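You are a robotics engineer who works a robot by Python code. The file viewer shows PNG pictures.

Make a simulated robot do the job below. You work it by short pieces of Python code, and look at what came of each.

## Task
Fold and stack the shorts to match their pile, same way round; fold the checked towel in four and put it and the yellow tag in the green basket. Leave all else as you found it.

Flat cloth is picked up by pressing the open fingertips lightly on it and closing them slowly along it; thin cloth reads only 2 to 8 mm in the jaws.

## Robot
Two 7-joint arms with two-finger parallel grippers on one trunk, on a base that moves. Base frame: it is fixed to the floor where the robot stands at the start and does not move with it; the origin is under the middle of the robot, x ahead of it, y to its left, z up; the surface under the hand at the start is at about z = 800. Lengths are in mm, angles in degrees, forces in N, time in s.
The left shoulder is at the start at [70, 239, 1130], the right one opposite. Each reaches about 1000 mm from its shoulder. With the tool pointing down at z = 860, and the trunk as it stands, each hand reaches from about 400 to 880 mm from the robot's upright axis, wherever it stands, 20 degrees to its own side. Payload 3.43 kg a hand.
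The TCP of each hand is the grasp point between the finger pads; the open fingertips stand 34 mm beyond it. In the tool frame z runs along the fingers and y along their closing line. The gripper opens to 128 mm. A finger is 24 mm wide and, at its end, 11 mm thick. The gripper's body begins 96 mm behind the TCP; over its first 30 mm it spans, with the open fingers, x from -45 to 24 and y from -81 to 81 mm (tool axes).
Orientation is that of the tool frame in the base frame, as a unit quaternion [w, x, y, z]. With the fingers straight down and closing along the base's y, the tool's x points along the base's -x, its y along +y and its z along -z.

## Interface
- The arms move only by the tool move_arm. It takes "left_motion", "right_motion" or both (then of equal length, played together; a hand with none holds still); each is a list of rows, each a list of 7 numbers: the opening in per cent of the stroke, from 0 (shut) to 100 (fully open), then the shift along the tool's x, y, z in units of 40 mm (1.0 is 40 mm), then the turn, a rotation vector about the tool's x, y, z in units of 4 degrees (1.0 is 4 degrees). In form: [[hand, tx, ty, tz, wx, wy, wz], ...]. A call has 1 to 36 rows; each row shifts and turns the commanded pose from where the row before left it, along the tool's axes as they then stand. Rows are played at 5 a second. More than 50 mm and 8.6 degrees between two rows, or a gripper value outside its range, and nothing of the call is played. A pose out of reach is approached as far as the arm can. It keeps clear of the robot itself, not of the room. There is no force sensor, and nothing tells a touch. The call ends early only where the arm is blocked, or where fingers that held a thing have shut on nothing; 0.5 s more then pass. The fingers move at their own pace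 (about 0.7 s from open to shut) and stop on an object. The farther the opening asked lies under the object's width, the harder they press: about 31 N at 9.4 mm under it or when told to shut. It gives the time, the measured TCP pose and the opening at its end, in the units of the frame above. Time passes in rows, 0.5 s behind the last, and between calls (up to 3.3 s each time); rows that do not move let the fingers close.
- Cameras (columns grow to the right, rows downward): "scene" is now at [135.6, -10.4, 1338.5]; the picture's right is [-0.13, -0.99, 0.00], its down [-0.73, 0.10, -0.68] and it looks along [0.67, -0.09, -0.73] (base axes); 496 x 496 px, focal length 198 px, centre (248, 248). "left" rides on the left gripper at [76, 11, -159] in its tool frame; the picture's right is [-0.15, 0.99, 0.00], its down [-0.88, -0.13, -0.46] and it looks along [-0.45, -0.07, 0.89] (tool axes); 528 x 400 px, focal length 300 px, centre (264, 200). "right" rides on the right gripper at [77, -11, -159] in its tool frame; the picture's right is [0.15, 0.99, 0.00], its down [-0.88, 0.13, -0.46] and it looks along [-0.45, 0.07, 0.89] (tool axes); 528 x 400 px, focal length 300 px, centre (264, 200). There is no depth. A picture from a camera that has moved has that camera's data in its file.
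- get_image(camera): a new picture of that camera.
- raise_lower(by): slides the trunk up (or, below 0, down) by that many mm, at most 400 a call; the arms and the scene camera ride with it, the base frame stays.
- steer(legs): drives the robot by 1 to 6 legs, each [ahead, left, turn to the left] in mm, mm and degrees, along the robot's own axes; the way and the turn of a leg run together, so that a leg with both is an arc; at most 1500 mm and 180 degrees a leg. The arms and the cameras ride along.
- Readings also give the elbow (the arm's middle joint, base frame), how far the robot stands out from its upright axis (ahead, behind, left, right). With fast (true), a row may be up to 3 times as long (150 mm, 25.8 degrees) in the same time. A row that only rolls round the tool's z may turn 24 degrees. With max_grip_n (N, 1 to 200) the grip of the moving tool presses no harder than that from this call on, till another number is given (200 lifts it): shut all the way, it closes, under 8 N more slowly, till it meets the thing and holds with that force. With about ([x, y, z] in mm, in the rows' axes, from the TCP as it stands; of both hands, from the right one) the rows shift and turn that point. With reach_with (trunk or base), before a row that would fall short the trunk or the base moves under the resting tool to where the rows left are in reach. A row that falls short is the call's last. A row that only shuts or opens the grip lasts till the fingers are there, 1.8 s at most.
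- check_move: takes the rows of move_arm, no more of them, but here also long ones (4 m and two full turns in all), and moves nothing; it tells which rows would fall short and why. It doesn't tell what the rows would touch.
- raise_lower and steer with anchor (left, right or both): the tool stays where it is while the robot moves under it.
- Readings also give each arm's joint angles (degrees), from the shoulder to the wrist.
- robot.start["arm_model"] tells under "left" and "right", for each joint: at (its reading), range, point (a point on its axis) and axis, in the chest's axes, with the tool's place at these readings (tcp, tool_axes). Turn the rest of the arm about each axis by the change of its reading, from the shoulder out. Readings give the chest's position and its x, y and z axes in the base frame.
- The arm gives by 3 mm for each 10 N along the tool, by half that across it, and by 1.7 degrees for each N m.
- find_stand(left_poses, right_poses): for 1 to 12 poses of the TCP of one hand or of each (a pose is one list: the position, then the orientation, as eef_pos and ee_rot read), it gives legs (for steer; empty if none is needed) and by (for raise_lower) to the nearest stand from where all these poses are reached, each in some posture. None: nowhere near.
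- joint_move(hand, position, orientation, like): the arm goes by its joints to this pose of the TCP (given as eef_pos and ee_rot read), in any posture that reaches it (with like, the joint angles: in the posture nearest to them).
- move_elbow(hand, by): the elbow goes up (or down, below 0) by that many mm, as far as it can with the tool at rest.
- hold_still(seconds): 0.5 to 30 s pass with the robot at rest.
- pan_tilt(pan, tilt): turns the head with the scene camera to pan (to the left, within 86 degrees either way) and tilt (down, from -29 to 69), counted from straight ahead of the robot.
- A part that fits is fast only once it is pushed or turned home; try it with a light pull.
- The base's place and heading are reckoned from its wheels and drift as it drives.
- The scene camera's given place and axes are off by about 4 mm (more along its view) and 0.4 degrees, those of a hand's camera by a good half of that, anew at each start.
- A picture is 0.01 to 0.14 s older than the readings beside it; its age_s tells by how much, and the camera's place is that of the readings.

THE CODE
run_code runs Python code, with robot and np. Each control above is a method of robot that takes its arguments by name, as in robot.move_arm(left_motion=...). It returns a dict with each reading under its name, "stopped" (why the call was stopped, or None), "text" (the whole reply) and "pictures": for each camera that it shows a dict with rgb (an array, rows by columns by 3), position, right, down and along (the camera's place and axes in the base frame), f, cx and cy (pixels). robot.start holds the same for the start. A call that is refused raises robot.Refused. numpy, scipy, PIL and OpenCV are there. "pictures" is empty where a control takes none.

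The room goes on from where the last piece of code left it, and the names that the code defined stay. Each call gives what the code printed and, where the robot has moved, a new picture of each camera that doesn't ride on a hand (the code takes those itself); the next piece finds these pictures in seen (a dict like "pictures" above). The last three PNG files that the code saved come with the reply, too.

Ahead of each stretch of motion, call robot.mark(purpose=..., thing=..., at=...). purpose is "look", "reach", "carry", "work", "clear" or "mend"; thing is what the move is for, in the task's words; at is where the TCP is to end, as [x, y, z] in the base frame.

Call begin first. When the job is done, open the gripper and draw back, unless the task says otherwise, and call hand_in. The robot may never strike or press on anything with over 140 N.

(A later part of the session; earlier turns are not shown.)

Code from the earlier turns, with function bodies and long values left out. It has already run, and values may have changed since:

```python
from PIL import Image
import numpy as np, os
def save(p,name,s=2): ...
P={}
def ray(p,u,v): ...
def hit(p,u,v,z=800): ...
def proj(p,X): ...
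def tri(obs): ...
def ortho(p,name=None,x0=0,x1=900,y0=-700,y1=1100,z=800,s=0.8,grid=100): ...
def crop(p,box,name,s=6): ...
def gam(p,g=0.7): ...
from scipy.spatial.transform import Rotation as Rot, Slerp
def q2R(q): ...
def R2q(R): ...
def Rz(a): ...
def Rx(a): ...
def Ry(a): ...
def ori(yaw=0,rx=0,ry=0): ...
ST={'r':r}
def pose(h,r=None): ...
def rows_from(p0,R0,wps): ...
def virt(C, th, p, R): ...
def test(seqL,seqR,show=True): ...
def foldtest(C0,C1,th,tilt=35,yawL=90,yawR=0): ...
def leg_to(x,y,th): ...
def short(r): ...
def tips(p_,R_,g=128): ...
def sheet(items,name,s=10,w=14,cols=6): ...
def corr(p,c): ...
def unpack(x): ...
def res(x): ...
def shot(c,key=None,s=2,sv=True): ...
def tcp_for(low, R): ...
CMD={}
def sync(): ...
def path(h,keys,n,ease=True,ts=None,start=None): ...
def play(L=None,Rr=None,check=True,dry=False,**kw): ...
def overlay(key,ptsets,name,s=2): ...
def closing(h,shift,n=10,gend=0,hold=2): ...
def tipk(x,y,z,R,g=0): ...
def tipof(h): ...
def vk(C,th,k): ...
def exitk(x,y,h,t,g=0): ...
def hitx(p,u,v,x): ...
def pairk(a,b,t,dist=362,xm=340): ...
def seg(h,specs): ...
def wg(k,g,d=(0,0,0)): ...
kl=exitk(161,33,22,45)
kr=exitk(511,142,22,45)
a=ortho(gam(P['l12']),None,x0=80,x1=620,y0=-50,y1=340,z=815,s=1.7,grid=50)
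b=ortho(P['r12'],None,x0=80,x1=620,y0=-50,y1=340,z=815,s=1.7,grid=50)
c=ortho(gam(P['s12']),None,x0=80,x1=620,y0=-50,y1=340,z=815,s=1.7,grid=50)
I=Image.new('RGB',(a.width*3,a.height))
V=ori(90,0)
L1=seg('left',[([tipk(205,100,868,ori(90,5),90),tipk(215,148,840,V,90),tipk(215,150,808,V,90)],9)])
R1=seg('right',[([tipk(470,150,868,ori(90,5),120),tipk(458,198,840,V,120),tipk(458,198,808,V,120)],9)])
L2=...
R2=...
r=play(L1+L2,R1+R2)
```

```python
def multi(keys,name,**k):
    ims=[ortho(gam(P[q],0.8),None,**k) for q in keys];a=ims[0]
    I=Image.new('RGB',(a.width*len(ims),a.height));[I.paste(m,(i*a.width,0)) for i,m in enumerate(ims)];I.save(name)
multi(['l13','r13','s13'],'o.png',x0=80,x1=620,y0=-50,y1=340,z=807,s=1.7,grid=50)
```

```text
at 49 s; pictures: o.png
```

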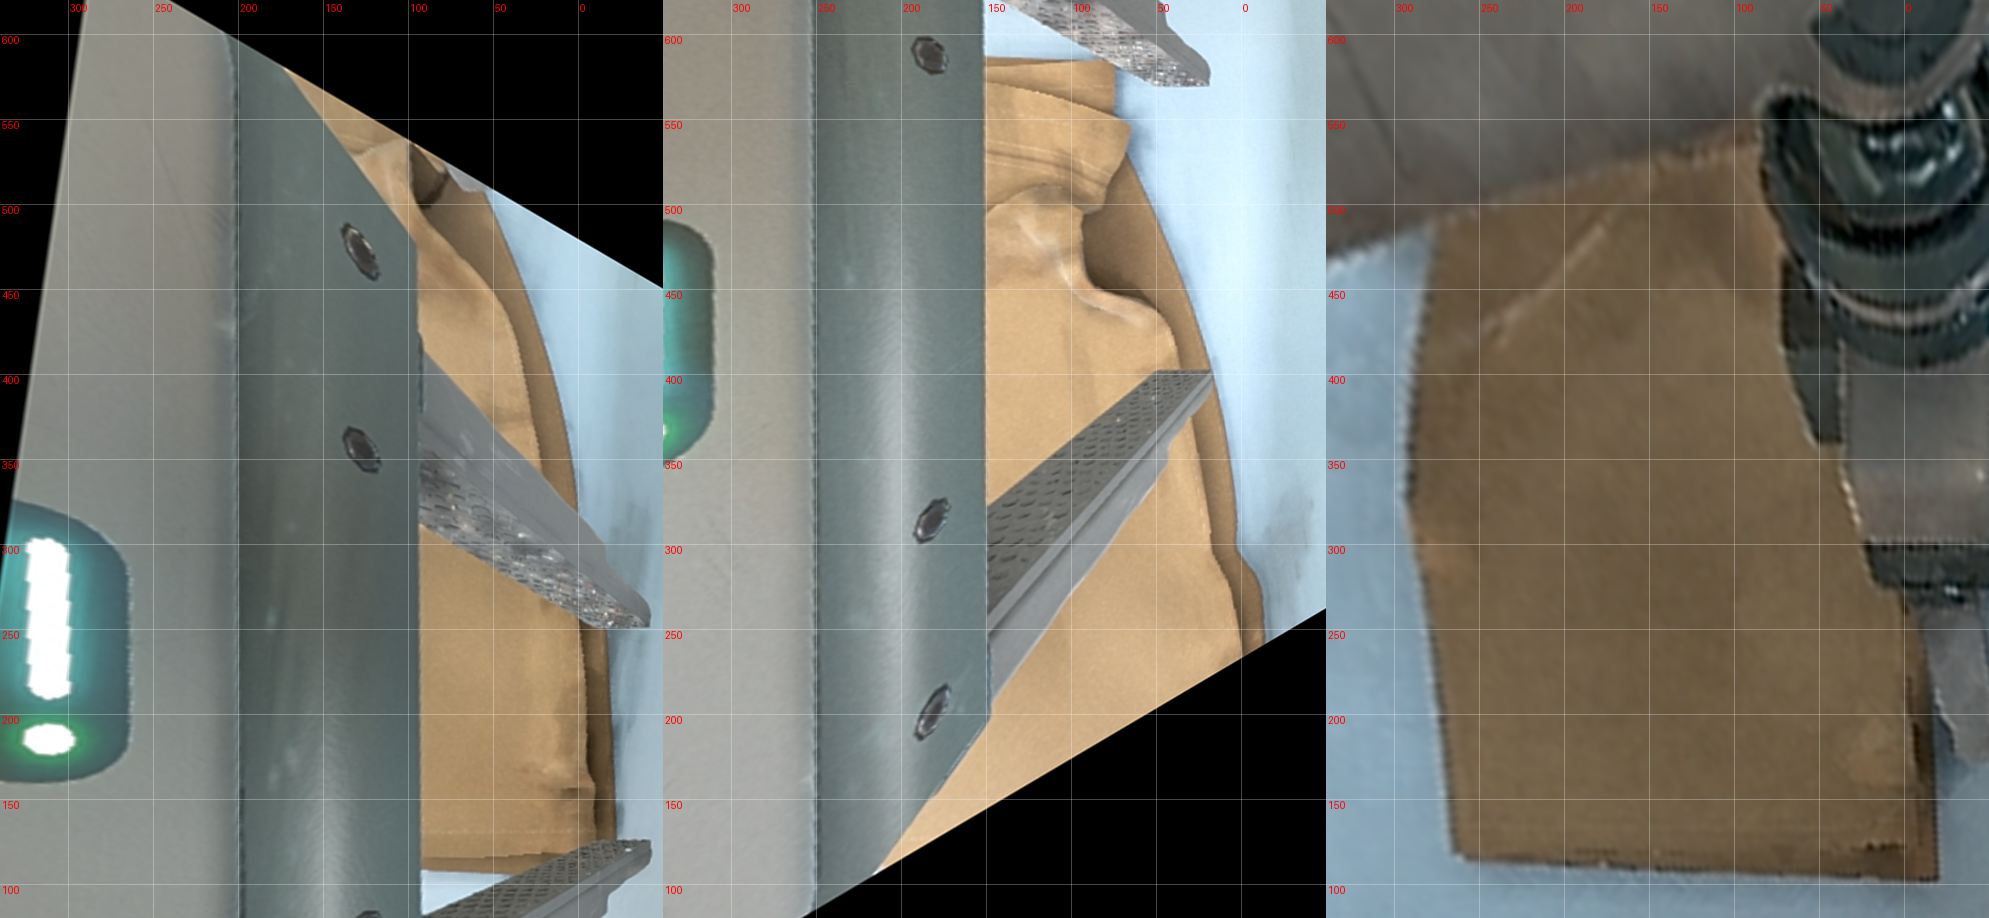

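```python
ims=[]
for q in ['scenec','s1c','s9']:
    ims.append(ortho(gam(P[q],0.7),None,x0=280,x1=720,y0=-490,y1=-80,z=828,s=1.6,grid=50))
I=Image.new('RGB',(ims[0].width*3,ims[0].height));[I.paste(m,(i*m.width,0)) for i,m in enumerate(ims)];I.save('o.png')
crop(gam(P['s9']),(366,225,496,345),'c0.png',8)
```

```text
at 49 s; pictures: o.png, c0.png
```

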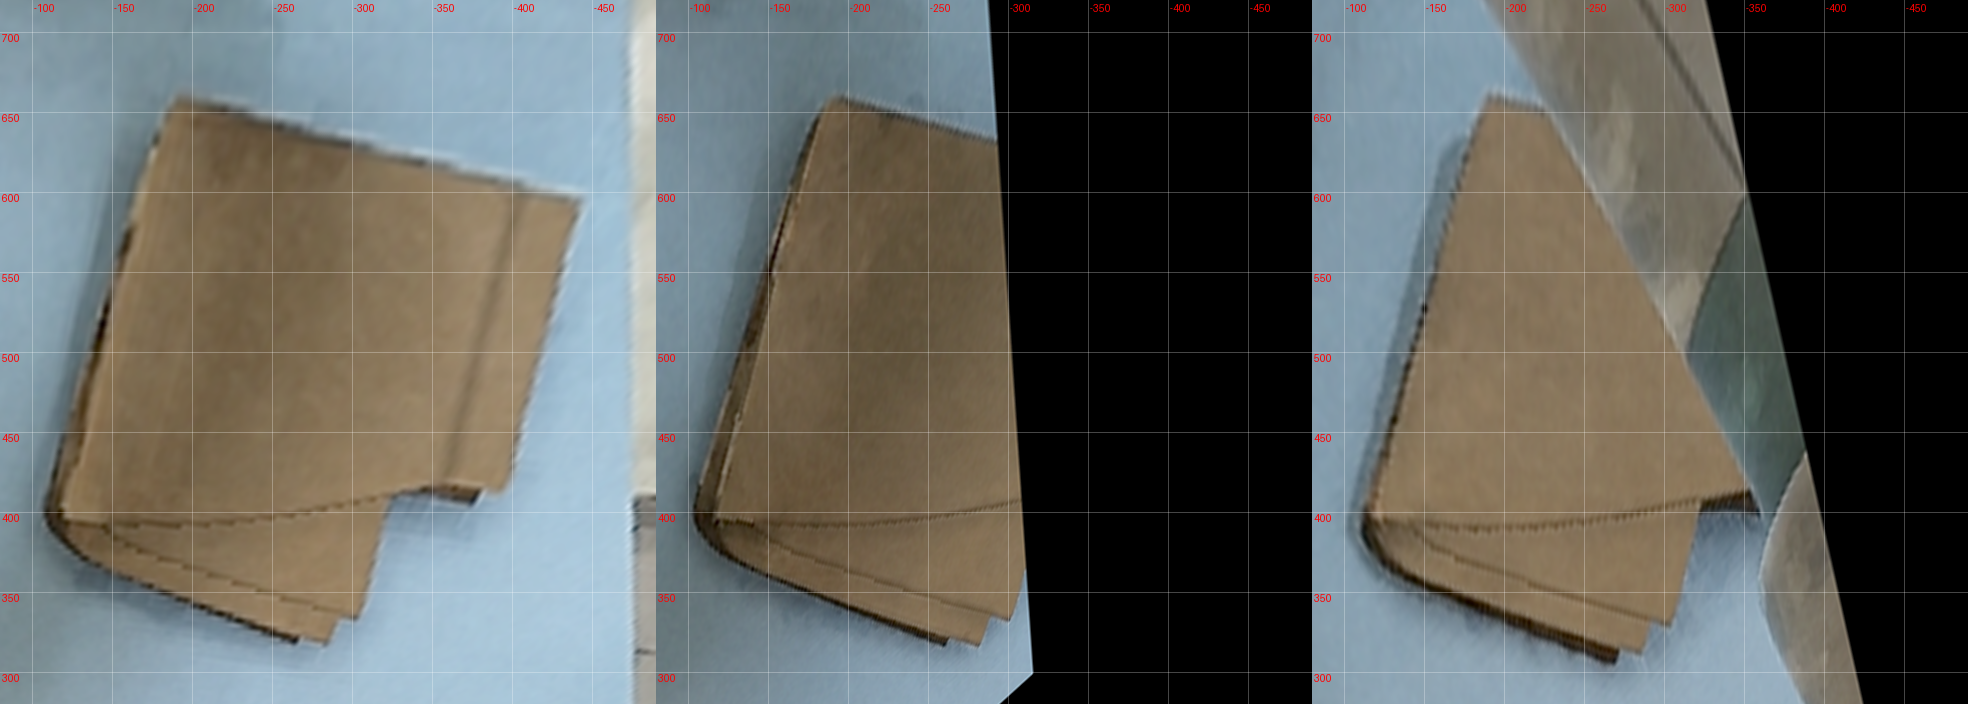

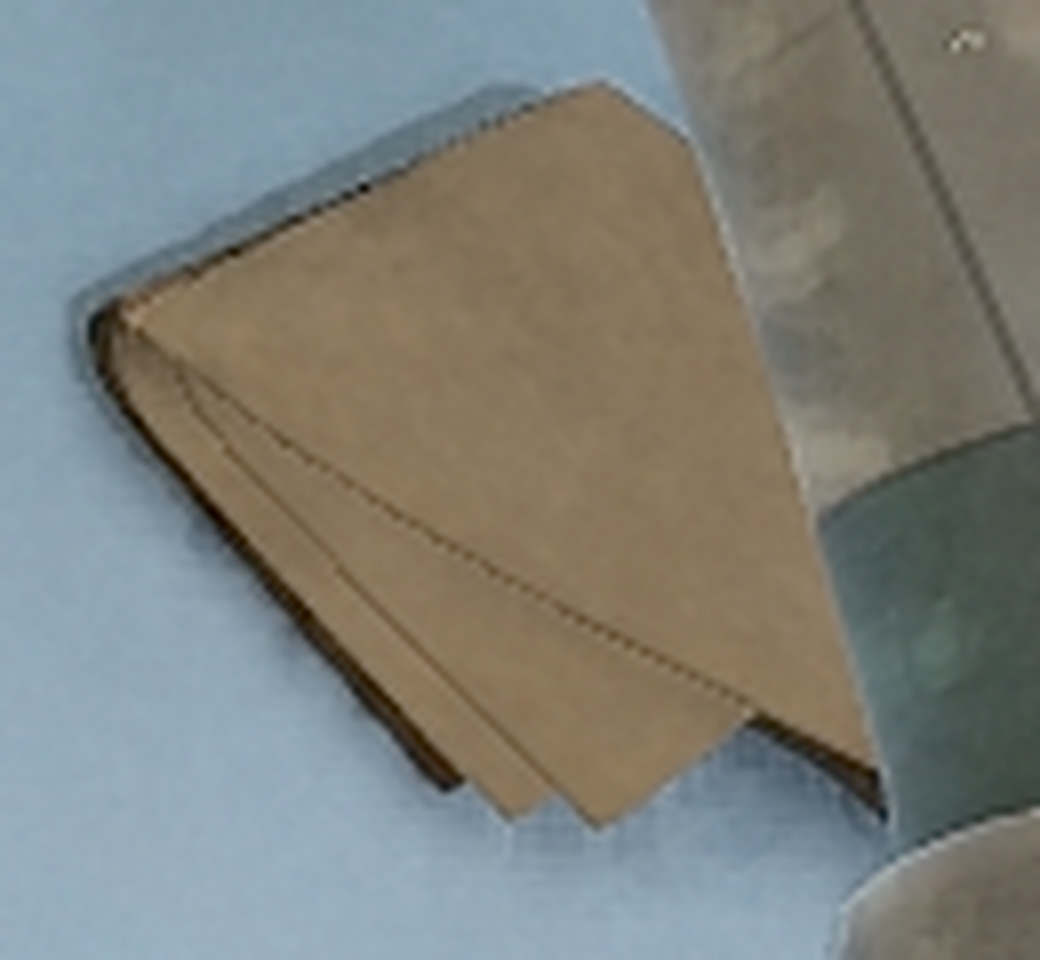

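```python
def rel(X,C,th): return Rz(-th).apply(np.array(X)-[C[0],C[1],0])
for z in (200,300):
    print(z,[rel(hit(P['s2c'],u/2,v/2,z),(-137.6,101.4),44.7)[:2] for u,v in [(425,757),(457,720),(545,727),(578,765)]],[rel(hit(P['l3'],u/2,v/2,z),(-137.6,101.4),44.7)[:2] for u,v in [(945,30),(815,185)]],[rel(hit(P['l13'],u/2,v/2,z),(-199.7,-202.8),44.2)[:2] for u,v in [(1056,70),(918,203),(872,207)]])
A_=np.array([661,-187,0.]);B_=np.array([397,-118,0.]);u_=np.array([-65,-258,0.]);u_/=np.linalg.norm(u_);v_=np.array([u_[1],-u_[0],0]);print(u_,v_,np.degrees(np.arctan2(u_[1],u_[0])))
def pk(u,v,z,t=0,g=0,yaw=-14):
    R=Rot.from_rotvec(np.radians(t)*-v_*-1)*ori(yaw); X=A_+u*u_+v*v_
    return tipk(X[0],X[1],z,R,g)
print(pk(0,0,0,20)[1].apply([0,0,1]))
for C3,th,dz in [((-20,30),-45,0),((-20,30),-45,100),((-50,30),-40,100),((-30,0),-35,100),((-30,60),-50,100),((-60,0),-35,100)]:
    C2,th2=(-150,250),-20
    L=[];R_=[]
    def zz(k,d): return (k[0]-[0,0,d],k[1],k[2])
    for z,d in [(800,0),(1000,dz),(1115,dz)]:
        L.append(zz(vk(C2,th2,tipk(318,274,z,ori(87))),d));R_.append(zz(vk(C2,th2,tipk(306,16,z,ori(87))),d))
    for u,z,t in [(275,1115,0),(200,1020,0),(100,920,0),(20,840,0)]:
        L.append(zz(vk(C3,th,pk(u,15,z,t)),dz));R_.append(zz(vk(C3,th,pk(u,272,z,t)),dz))
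    print(C3,th,dz,rel([71,-440,0],C3,th)[:2],test(L,R_,False)['text'][:330])
```

```text
200 [array([192.94, 189.89]), array([276.92, 125.01]), array([280.92, -95.48]), array([ 209.17, -174.29])] [array([-133.94,  278.66]), array([127.71, 269.85])] [array([-108.2 ,  308.58]), array([ 99.08, 306.83]), array([141.75, 260.05])]
300 [array([187.05, 173.65]), array([263.63, 114.49]), array([267.27, -86.55]), array([ 201.85, -158.42])] [array([-54.98, 264.81]), array([176.19, 257.03])] [array([-59.15, 248.96]), array([124.41, 247.41]), array([162.19, 205.98])]
[-0.24 -0.97  0.  ] [-0.97  0.24  0.  ] -104.14070238503054
[-0.08 -0.33 -0.94]
(-20, 30) -45 0 [ 396.69 -267.99] left hand would fall short: row 1, 2 (row 1: joint 3, 7 at its end (1 is at the shoulder); short by 145.0 mm and 25.0 degrees; another posture of the arm reaches the last pose; with reach_with the robot looks for a place from which the rows are in reach)
(-20, 30) -45 100 [ 396.69 -267.99] left hand would fall short: row 1, 2, 3 (row 1: joint 3, 7 at its end (1 is at the shoulder); short by 145.0 mm and 25.0 degrees; another posture of the arm reaches the last pose; with reach_with the robot looks for a place from which the rows are in reach)
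(-50, 30) -40 100 [ 394.8  -282.26] left hand would fall short: row 1, 2, 3 (row 1: joint 3, 7 at its end (1 is at the shoulder); short by 145.0 mm and 25.0 degrees; another posture of the arm reaches the last pose; with reach_with the robot looks for a place from which the rows are in reach)
(-30, 0) -35 100 [ 335.11 -302.5 ] left hand would fall short: row 1, 2, 3 (row 1: joint 3, 7 at its end (1 is at the shoulder); short by 145.0 mm and 25.0 degrees; another posture of the arm reaches the last pose; with reach_with the robot looks for a place from which the rows are in reach)
(-30, 60) -50 100 [ 447.94 -244.02] left hand would fall short: row 1, 2, 3 (row 1: joint 3, 7 at its end (1 is at the shoulder); short by 145.0 mm and 25.0 degrees; another posture of the arm reaches the last pose; with reach_with the robot looks for a place from which the rows are in reach)
(-60, 0) -35 100 [ 359.68 -285.29] left hand would fall short: row 1, 2, 3 (row 1: joint 3, 7 at its end (1 is at the shoulder); short by 145.0 mm and 25.0 degrees; another posture of the arm reaches the last pose; with reach_with the robot looks for a place from which the rows are in reach)
at 49 s; pictures: scene
```

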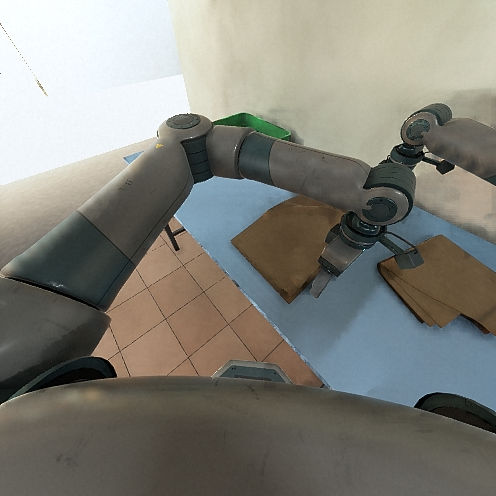

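```python
for C2,th2 in [((-170,150),0),((-200,130),5)]:
  for C3,th,dz in [((-20,30),-45,0),((-20,30),-45,100),((-50,30),-40,100),((-60,0),-35,100),((-60,0),-35,0)]:
    L=[];R_=[]
    for z,d in [(900,0),(800,0),(1000,dz),(1115,dz)]:
        L.append(zz(vk(C2,th2,tipk(318,274,z,ori(87))),d));R_.append(zz(vk(C2,th2,tipk(306,16,z,ori(87,12))),d))
    for u,z,t in [(275,1115,0),(200,1020,0),(100,920,0),(20,840,20)]:
        L.append(zz(vk(C3,th,pk(u,15,z,t)),dz));R_.append(zz(vk(C3,th,pk(u,272,z,t)),dz))
    print(C2,C3,th,dz,test(L,R_,False)['text'][:330])
```

```text
(-170, 150) (-20, 30) -45 0 every row is in reach
(-170, 150) (-20, 30) -45 100 every row is in reach
(-170, 150) (-50, 30) -40 100 every row is in reach
(-170, 150) (-60, 0) -35 100 every row is in reach
(-170, 150) (-60, 0) -35 0 left hand would fall short: row 5, 6 (row 5: the arm is stretched; short by 29.0 mm and 6.0 degrees; another posture of the arm reaches the last pose; with reach_with the robot looks for a place from which the rows are in reach)
(-200, 130) (-20, 30) -45 0 every row is in reach
(-200, 130) (-20, 30) -45 100 every row is in reach
(-200, 130) (-50, 30) -40 100 every row is in reach
(-200, 130) (-60, 0) -35 100 every row is in reach
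(-200, 130) (-60, 0) -35 0 left hand would fall short: row 5, 6 (row 5: the arm is stretched; short by 29.0 mm and 6.0 degrees; another posture of the arm reaches the last pose; with reach_with the robot looks for a place from which the rows are in reach)
at 49 s; pictures: scene
```

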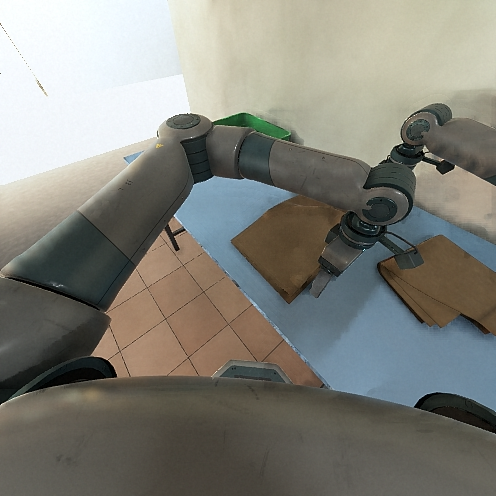

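```python
robot.mark(purpose="reach",thing="shorts",at=[470,-184,914])
r=robot.steer(legs=[leg_to(-170,150,0)]);ST['r']=r;short(r);sync()
shot('scene','s14');shot('left','l14',sv=False);shot('right','r14')
multi(['s14','l14','r14'],'o.png',x0=80,x1=720,y0=-480,y1=340,z=807,s=0.8,grid=50)
```

```text
stopped None | time_s 52.0 | left_eef_pos [208.7, -17.5, 914.4] | left_ee_rot [0.001, -0.392, 0.92, 0.0] | left_finger_gap 89.6 | right_eef_pos [467.6, -186.8, 914.1] | right_ee_rot [0.001, -0.391, 0.921, 0.0] | right_finger_gap 120.4 | robot x, y, heading [-170.7, 148.7, 0.2] | chest position [-168.5, 146.3, 1128.1] | left_elbow [316.0, 303.0, 1152.0] | right_elbow [200.0, -396.0, 1115.0] |
at 52 s; pictures: scene, s14.png, r14.png, o.png
```

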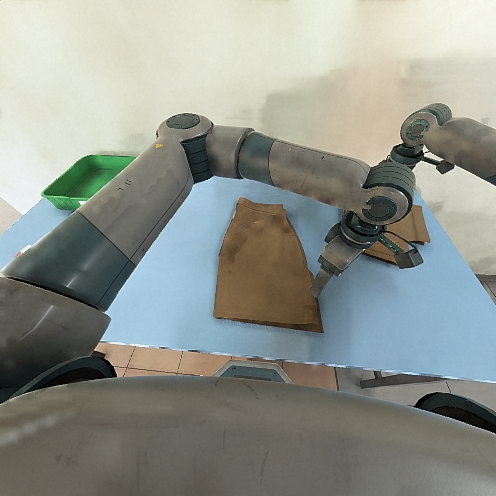

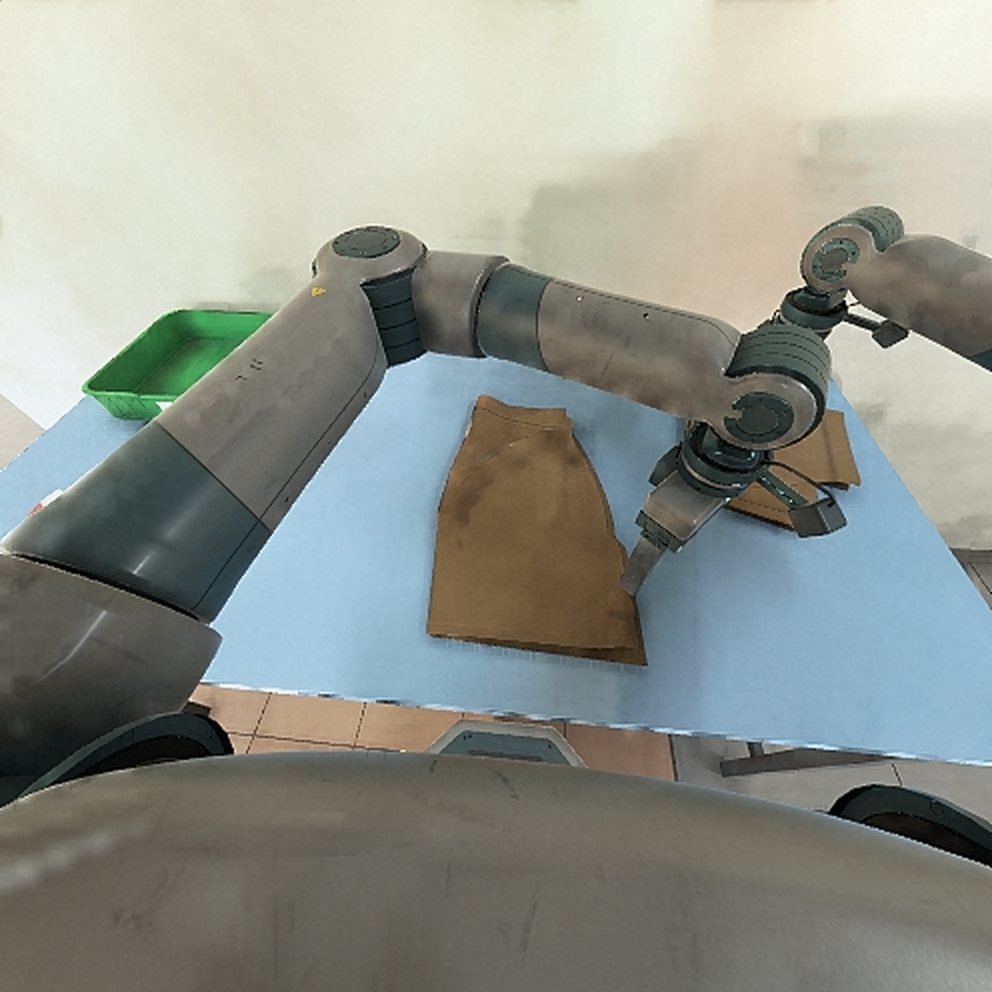

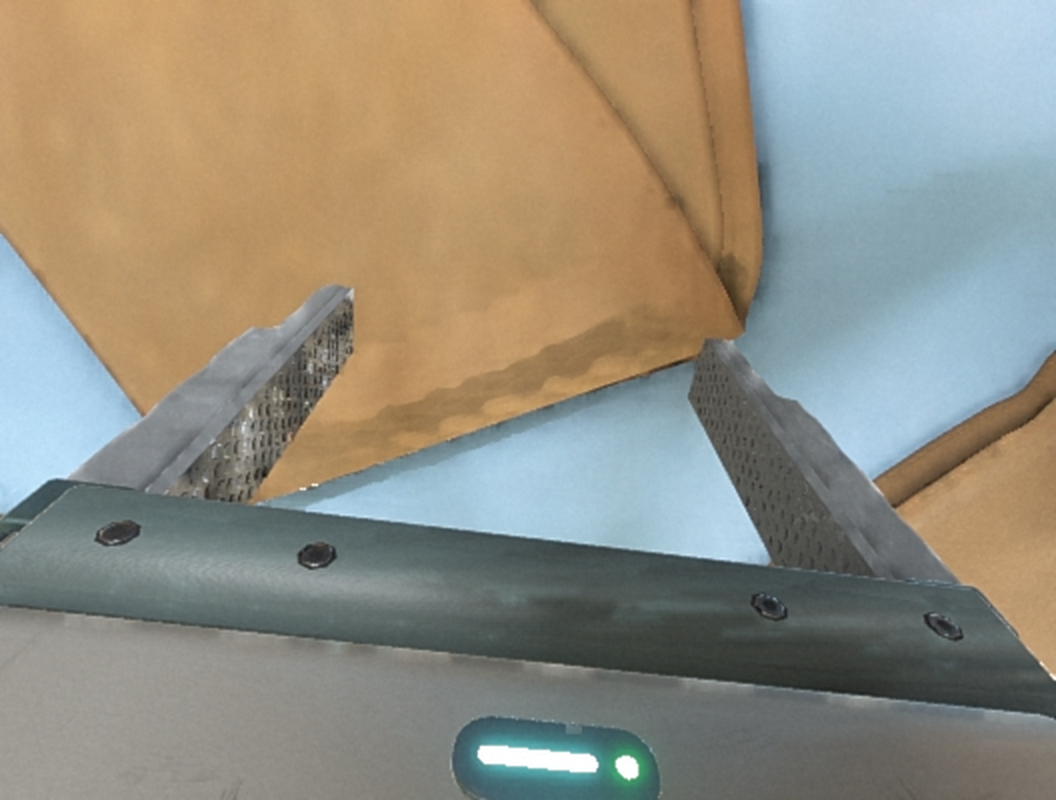

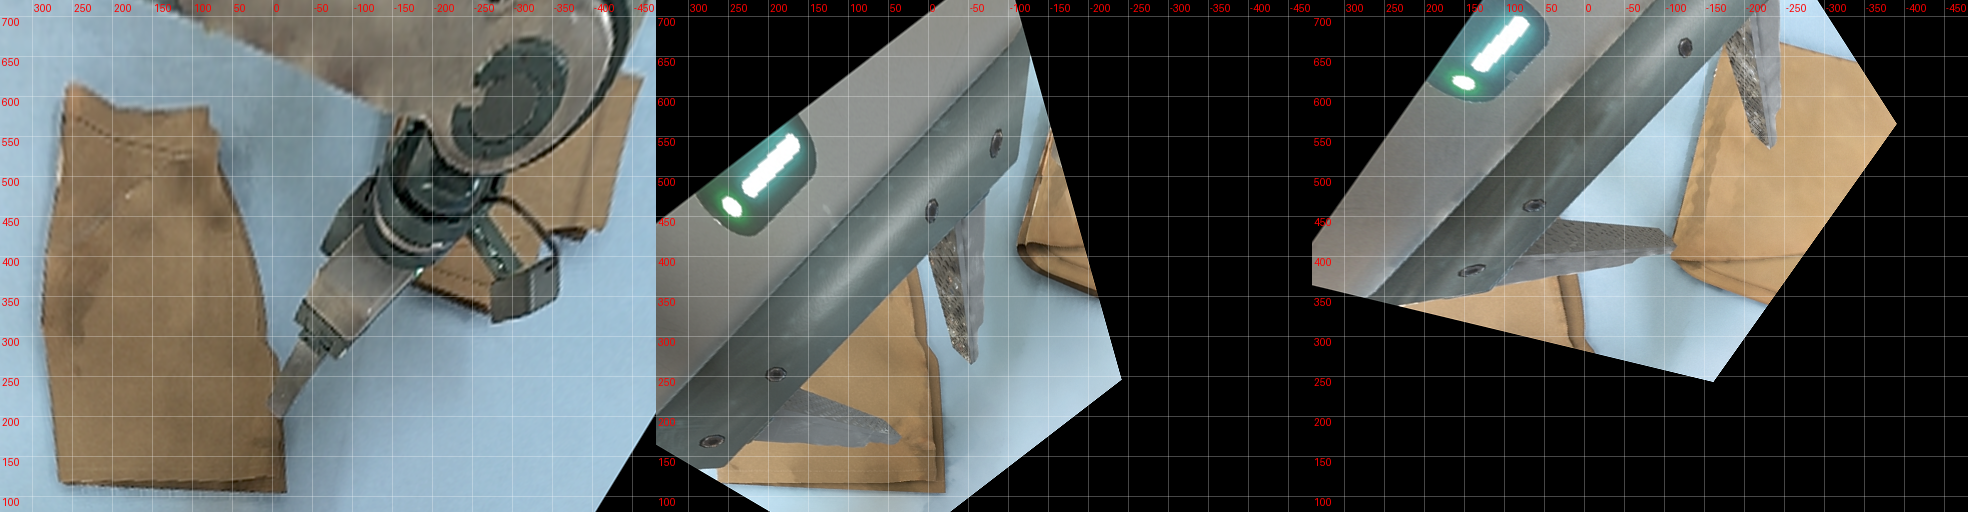

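```python
crop(gam(P['s14']),(200,185,340,340),'c0.png',6)
save(gam(P['l14']),'l14.png')
multi(['s14','l14'],'o.png',x0=80,x1=640,y0=-50,y1=340,z=807,s=1.7,grid=50)
```

```text
at 52 s; pictures: c0.png, l14.png, o.png
```

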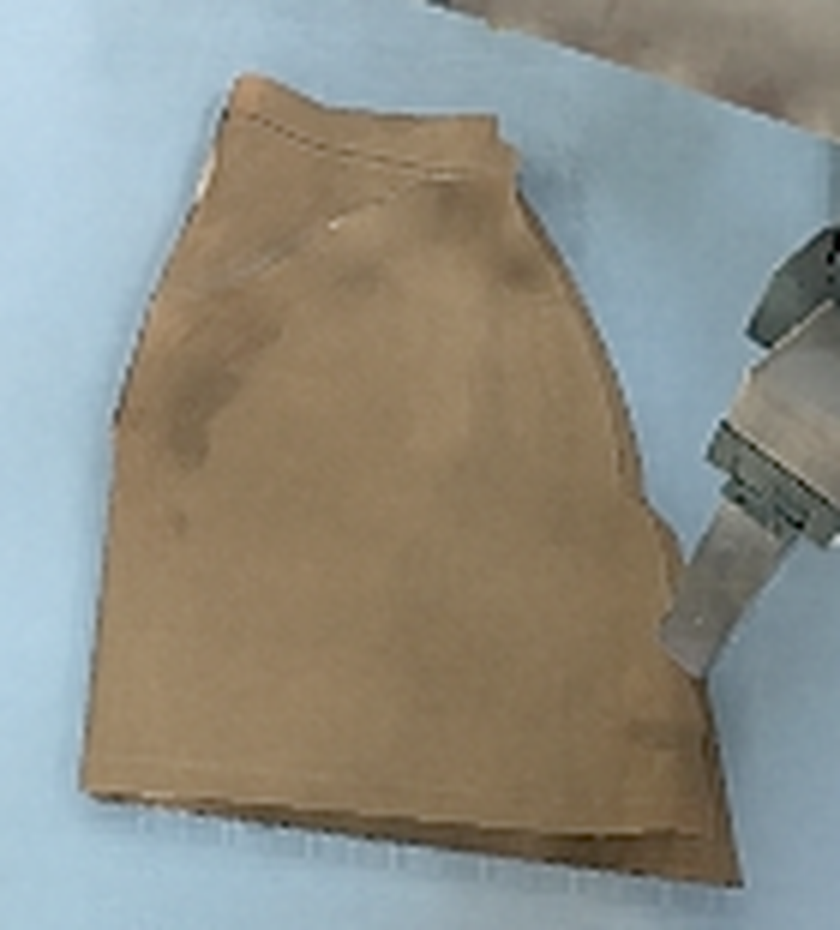

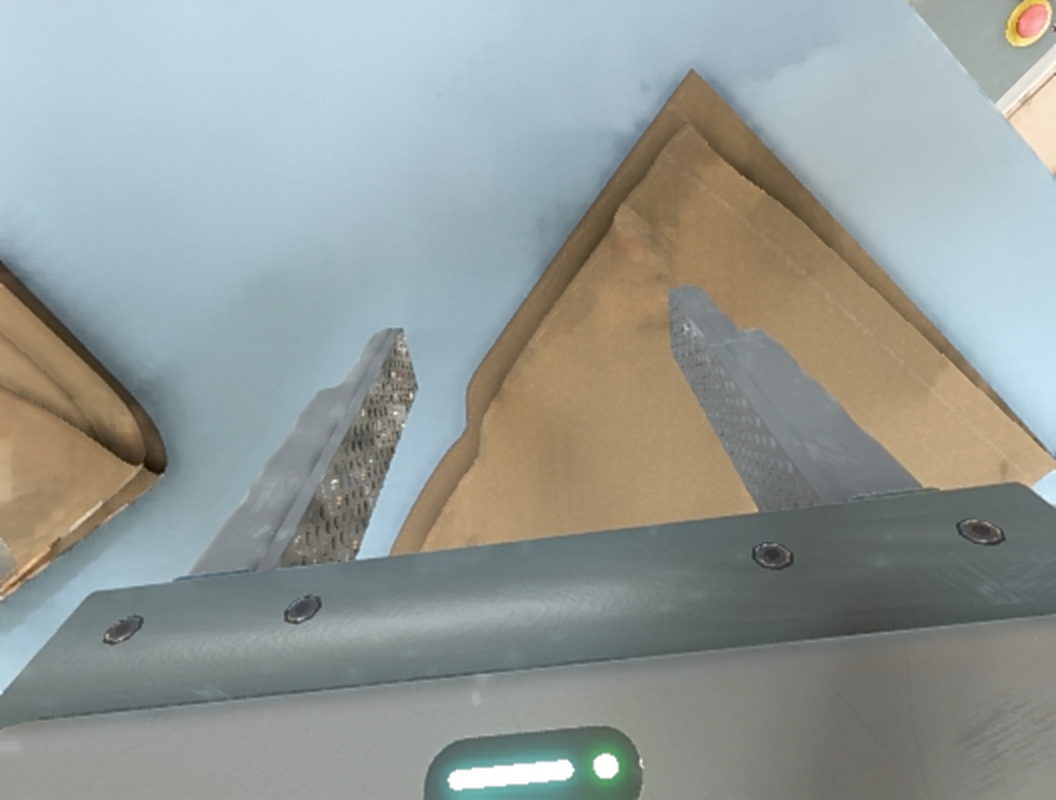

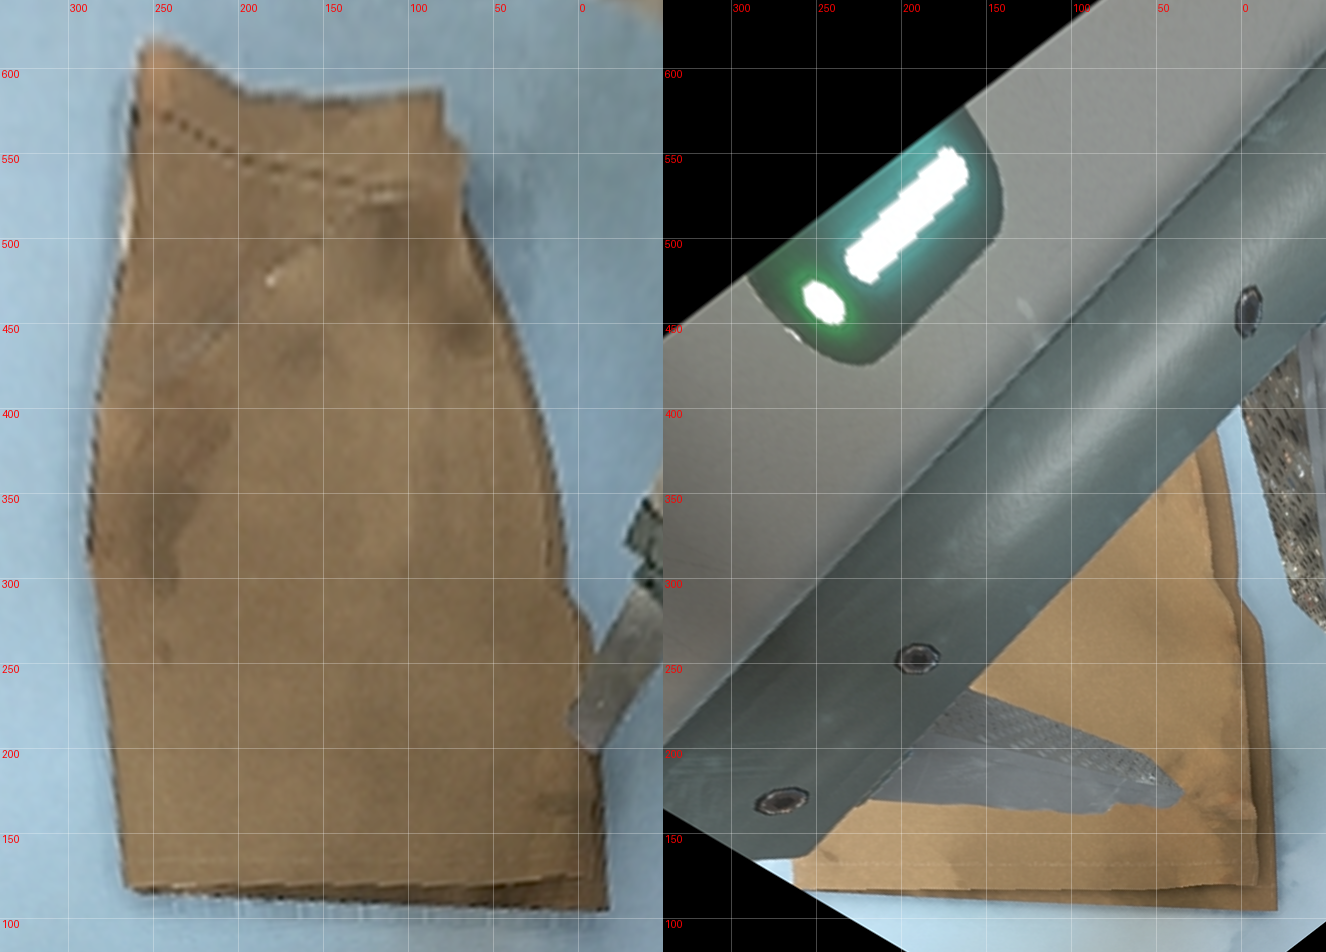

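```python
RL=ori(87,-6);RR_=ori(100,12)
gL=tcp_for([318,279,801.5],RL);gR=tcp_for([307,5,799.5],RR_)
print(gL,gR)
robot.mark(purpose="reach",thing="shorts",at=gR.tolist())
L=path('left',[(gL+[0,0,45],RL,70)],12);Rr=path('right',[(gR+[0,0,45],RR_,70)],12)
r=play(L,Rr)
if r:
    shot('left','l15',sv=False);shot('right','r15',sv=False)
    overlay('l15',[tips(gL,RL,72)],'a.png');overlay('r15',[tips(gR,RR_,72)],'b.png')
    multi(['l15','r15'],'o.png',x0=200,x1=420,y0=-50,y1=340,z=805,s=2.4,grid=20)
```

```text
[317.4  271.13 836.51] [305.     9.01 835.11]
left_motion 12 max step mm 34.0 deg 4.5
right_motion 12 max step mm 28.2 deg 6.1
stopped: None t 55.8
left [317.4 270.8 881.6] err [ 0.   -0.33  0.09] rot err [-0.16 -0.01 -0.08] gap 70.6 elbow [251.0, 629.0, 1118.0]
right [304.6   9.1 880.2] err [-0.4   0.09  0.09] rot err [-0.03  0.16 -0.11] gap 69.2 elbow [223.0, -366.0, 1075.0]
at 56 s; pictures: scene, a.png, b.png, o.png
```

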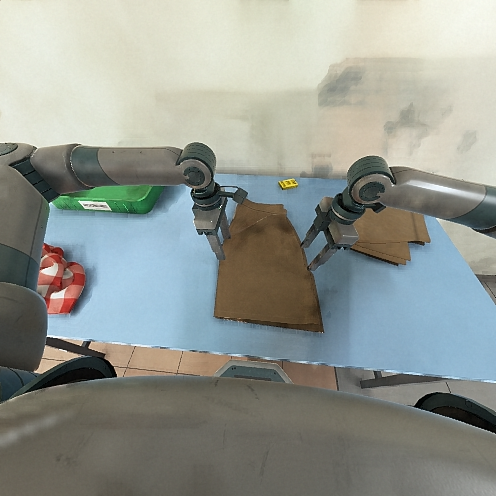

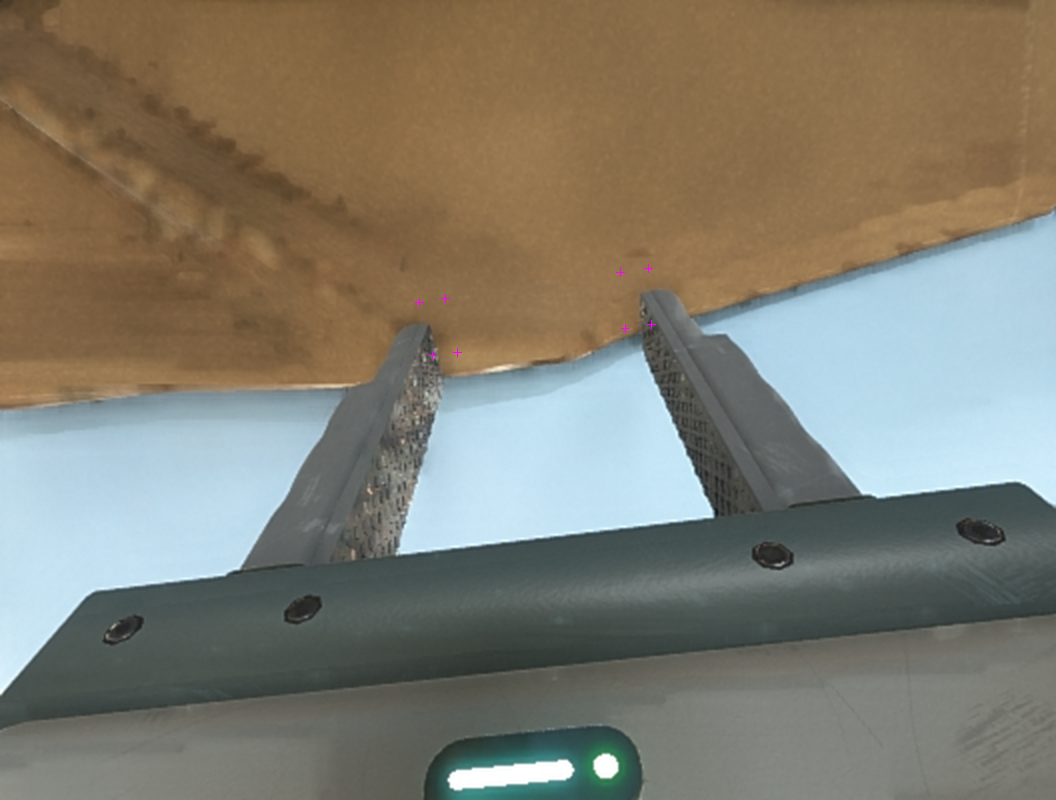

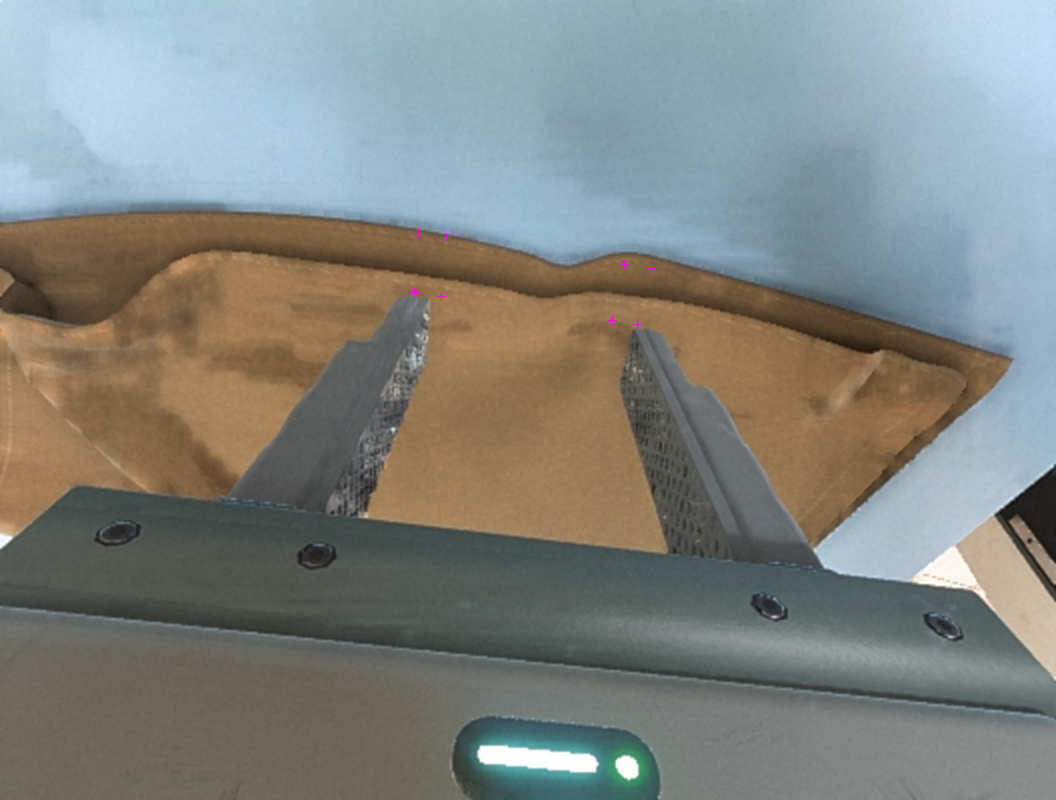

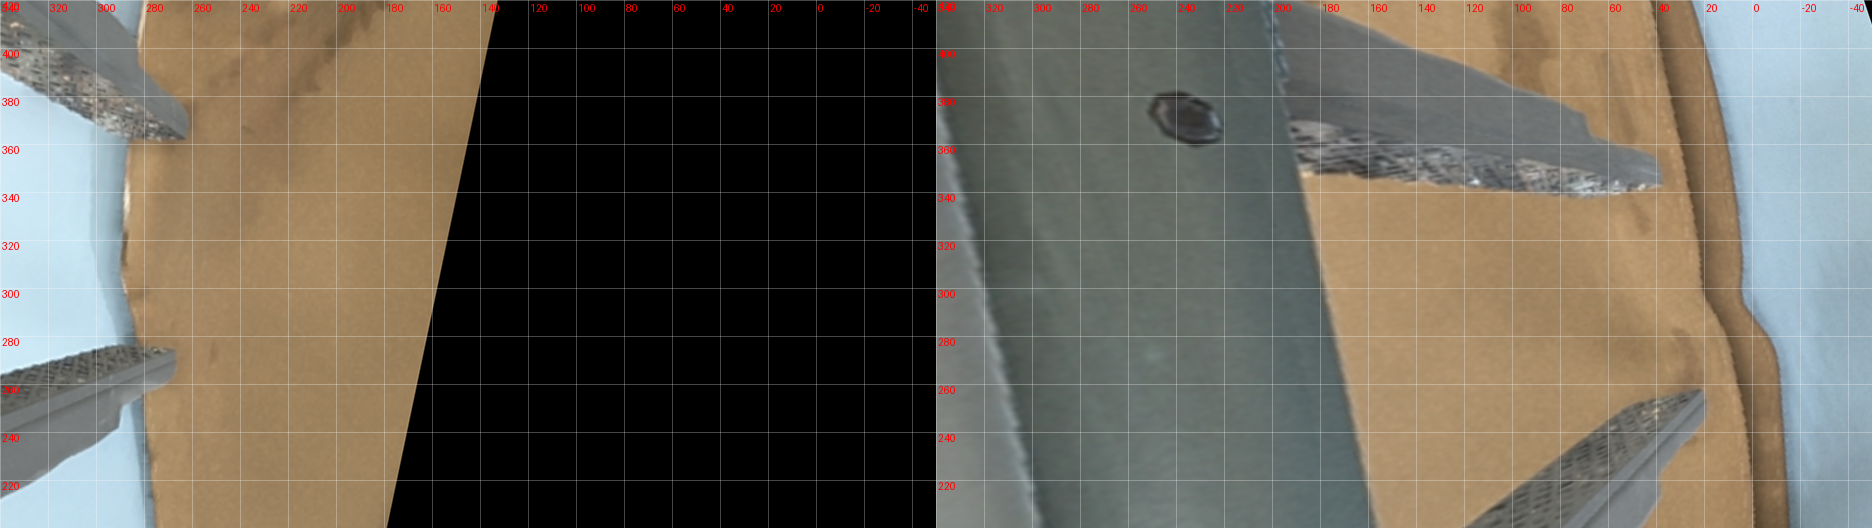

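```python
RL=ori(89,-6);RR_=ori(103,12)
gL=tcp_for([318,277,801.5],RL);gR=tcp_for([307,6.5,799.5],RR_)
robot.mark(purpose="reach",thing="shorts",at=gR.tolist())
r=play(path('left',[(gL,RL,70)],5),path('right',[(gR,RR_,70)],5))
shot('left','l16');shot('right','r16');
```

```text
left_motion 5 max step mm 11.8 deg 0.5
right_motion 5 max step mm 11.8 deg 0.8
stopped: None t 57.1
left [317.3 267.5 840.6] err [-0.5  -1.62  4.08] rot err [-0.09 -0.53 -0.27] gap 70.6 elbow [246.0, 624.0, 1050.0]
right [304.2  10.5 839.6] err [-0.21  0.11  4.51] rot err [ 0.09  0.09 -0.17] gap 68.9 elbow [219.0, -366.0, 1051.0]
at 57 s; pictures: scene, l16.png, r16.png
```

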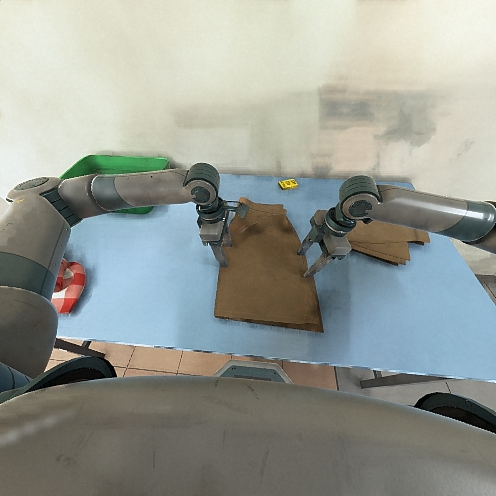

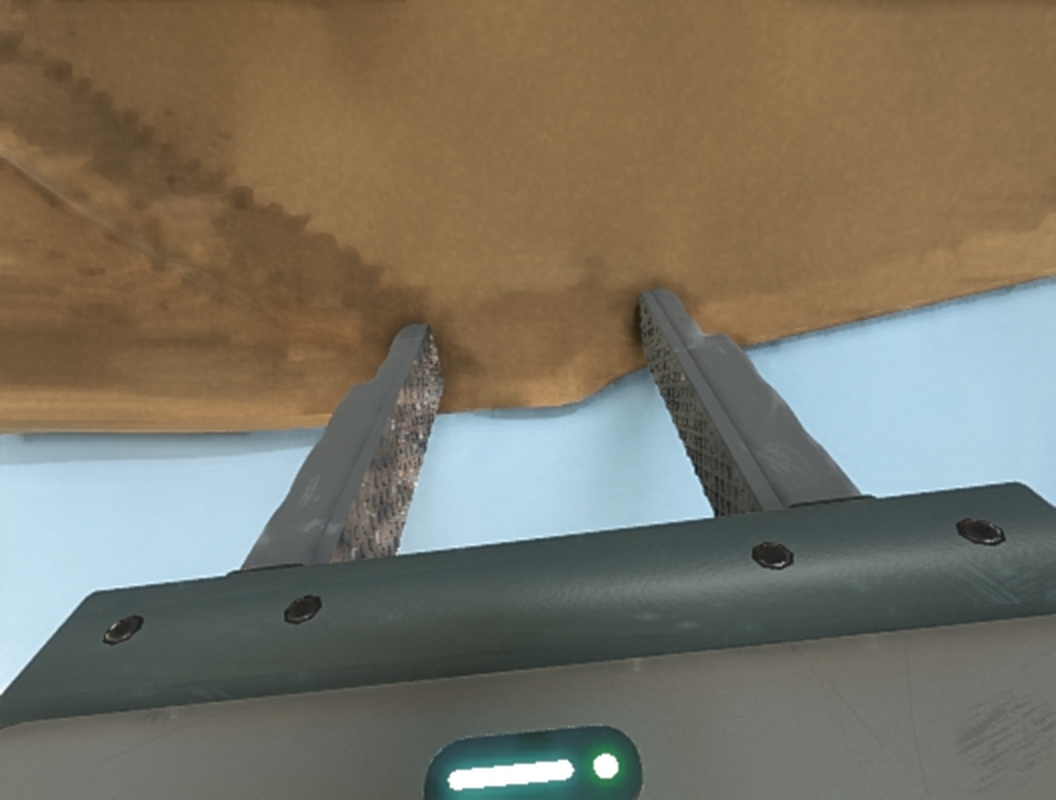

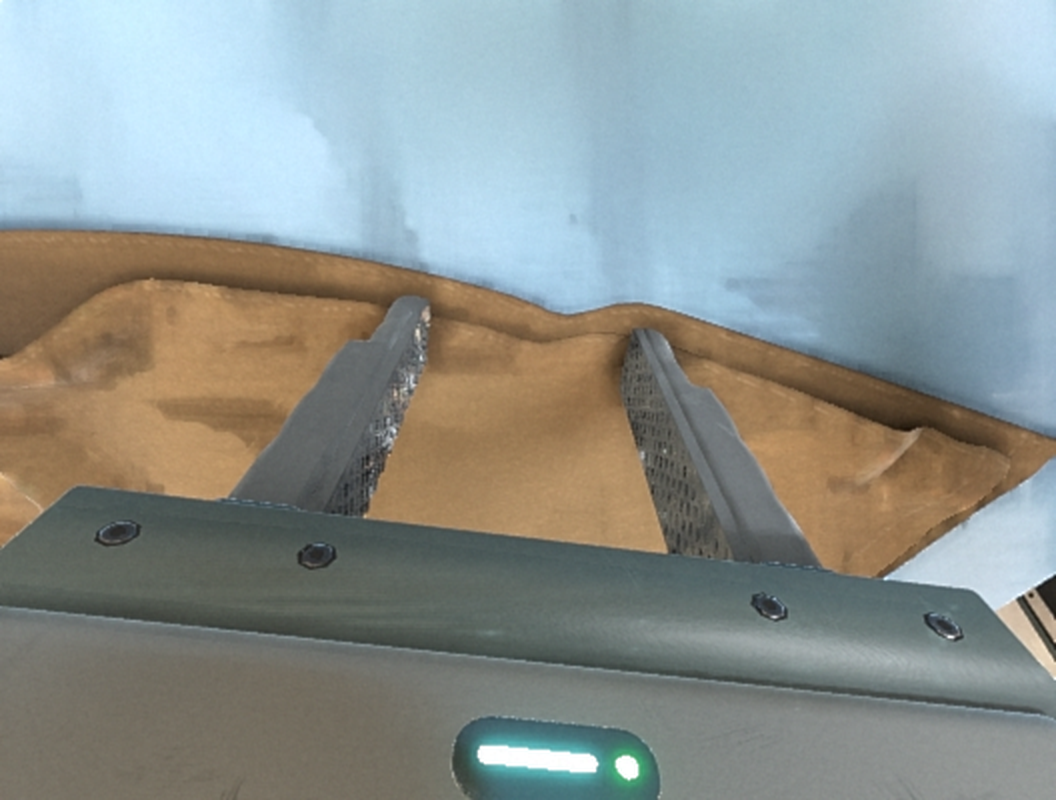

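```python
RR_=ori(105.5,16);gR=tcp_for([307.5,3.2,799.5],RR_)
robot.mark(purpose="reach",thing="shorts",at=gR.tolist())
p0,R0,g0=CMD['right']
Rr=[(p0+[0,0,8],R0,70),(gR+[0,0,8],RR_,70),(gR+[0,0,3],RR_,70),(gR,RR_,70),(gR,RR_,70)]
L=[wg(CMD['left'],70,(0,0,1))]*5
n=12
Rr+=[(gR,RR_,70-70*i/n) for i in range(1,n+1)]+[(gR,RR_,0)]*2
L+=[wg(L[0],70-70*i/n) for i in range(1,n+1)]+[wg(L[0],0)]*2
r=play(L,Rr)
shot('left','l17');shot('right','r17');
```

```text
left_motion 19 max step mm 1.0 deg 0.0
right_motion 19 max step mm 8.0 deg 4.7
stopped: None t 86.6
left [317.3 267.9 840.7] err [-0.5  -1.22  3.18] rot err [-0.   -0.44 -0.11] gap 7.8 elbow [246.0, 623.0, 1049.0]
right [303.6   4.9 838.7] err [-0.83  0.42  3.46] rot err [ 0.19 -0.18 -0.01] gap 3.9 elbow [202.0, -383.0, 1046.0]
at 87 s; pictures: scene, l17.png, r17.png
```

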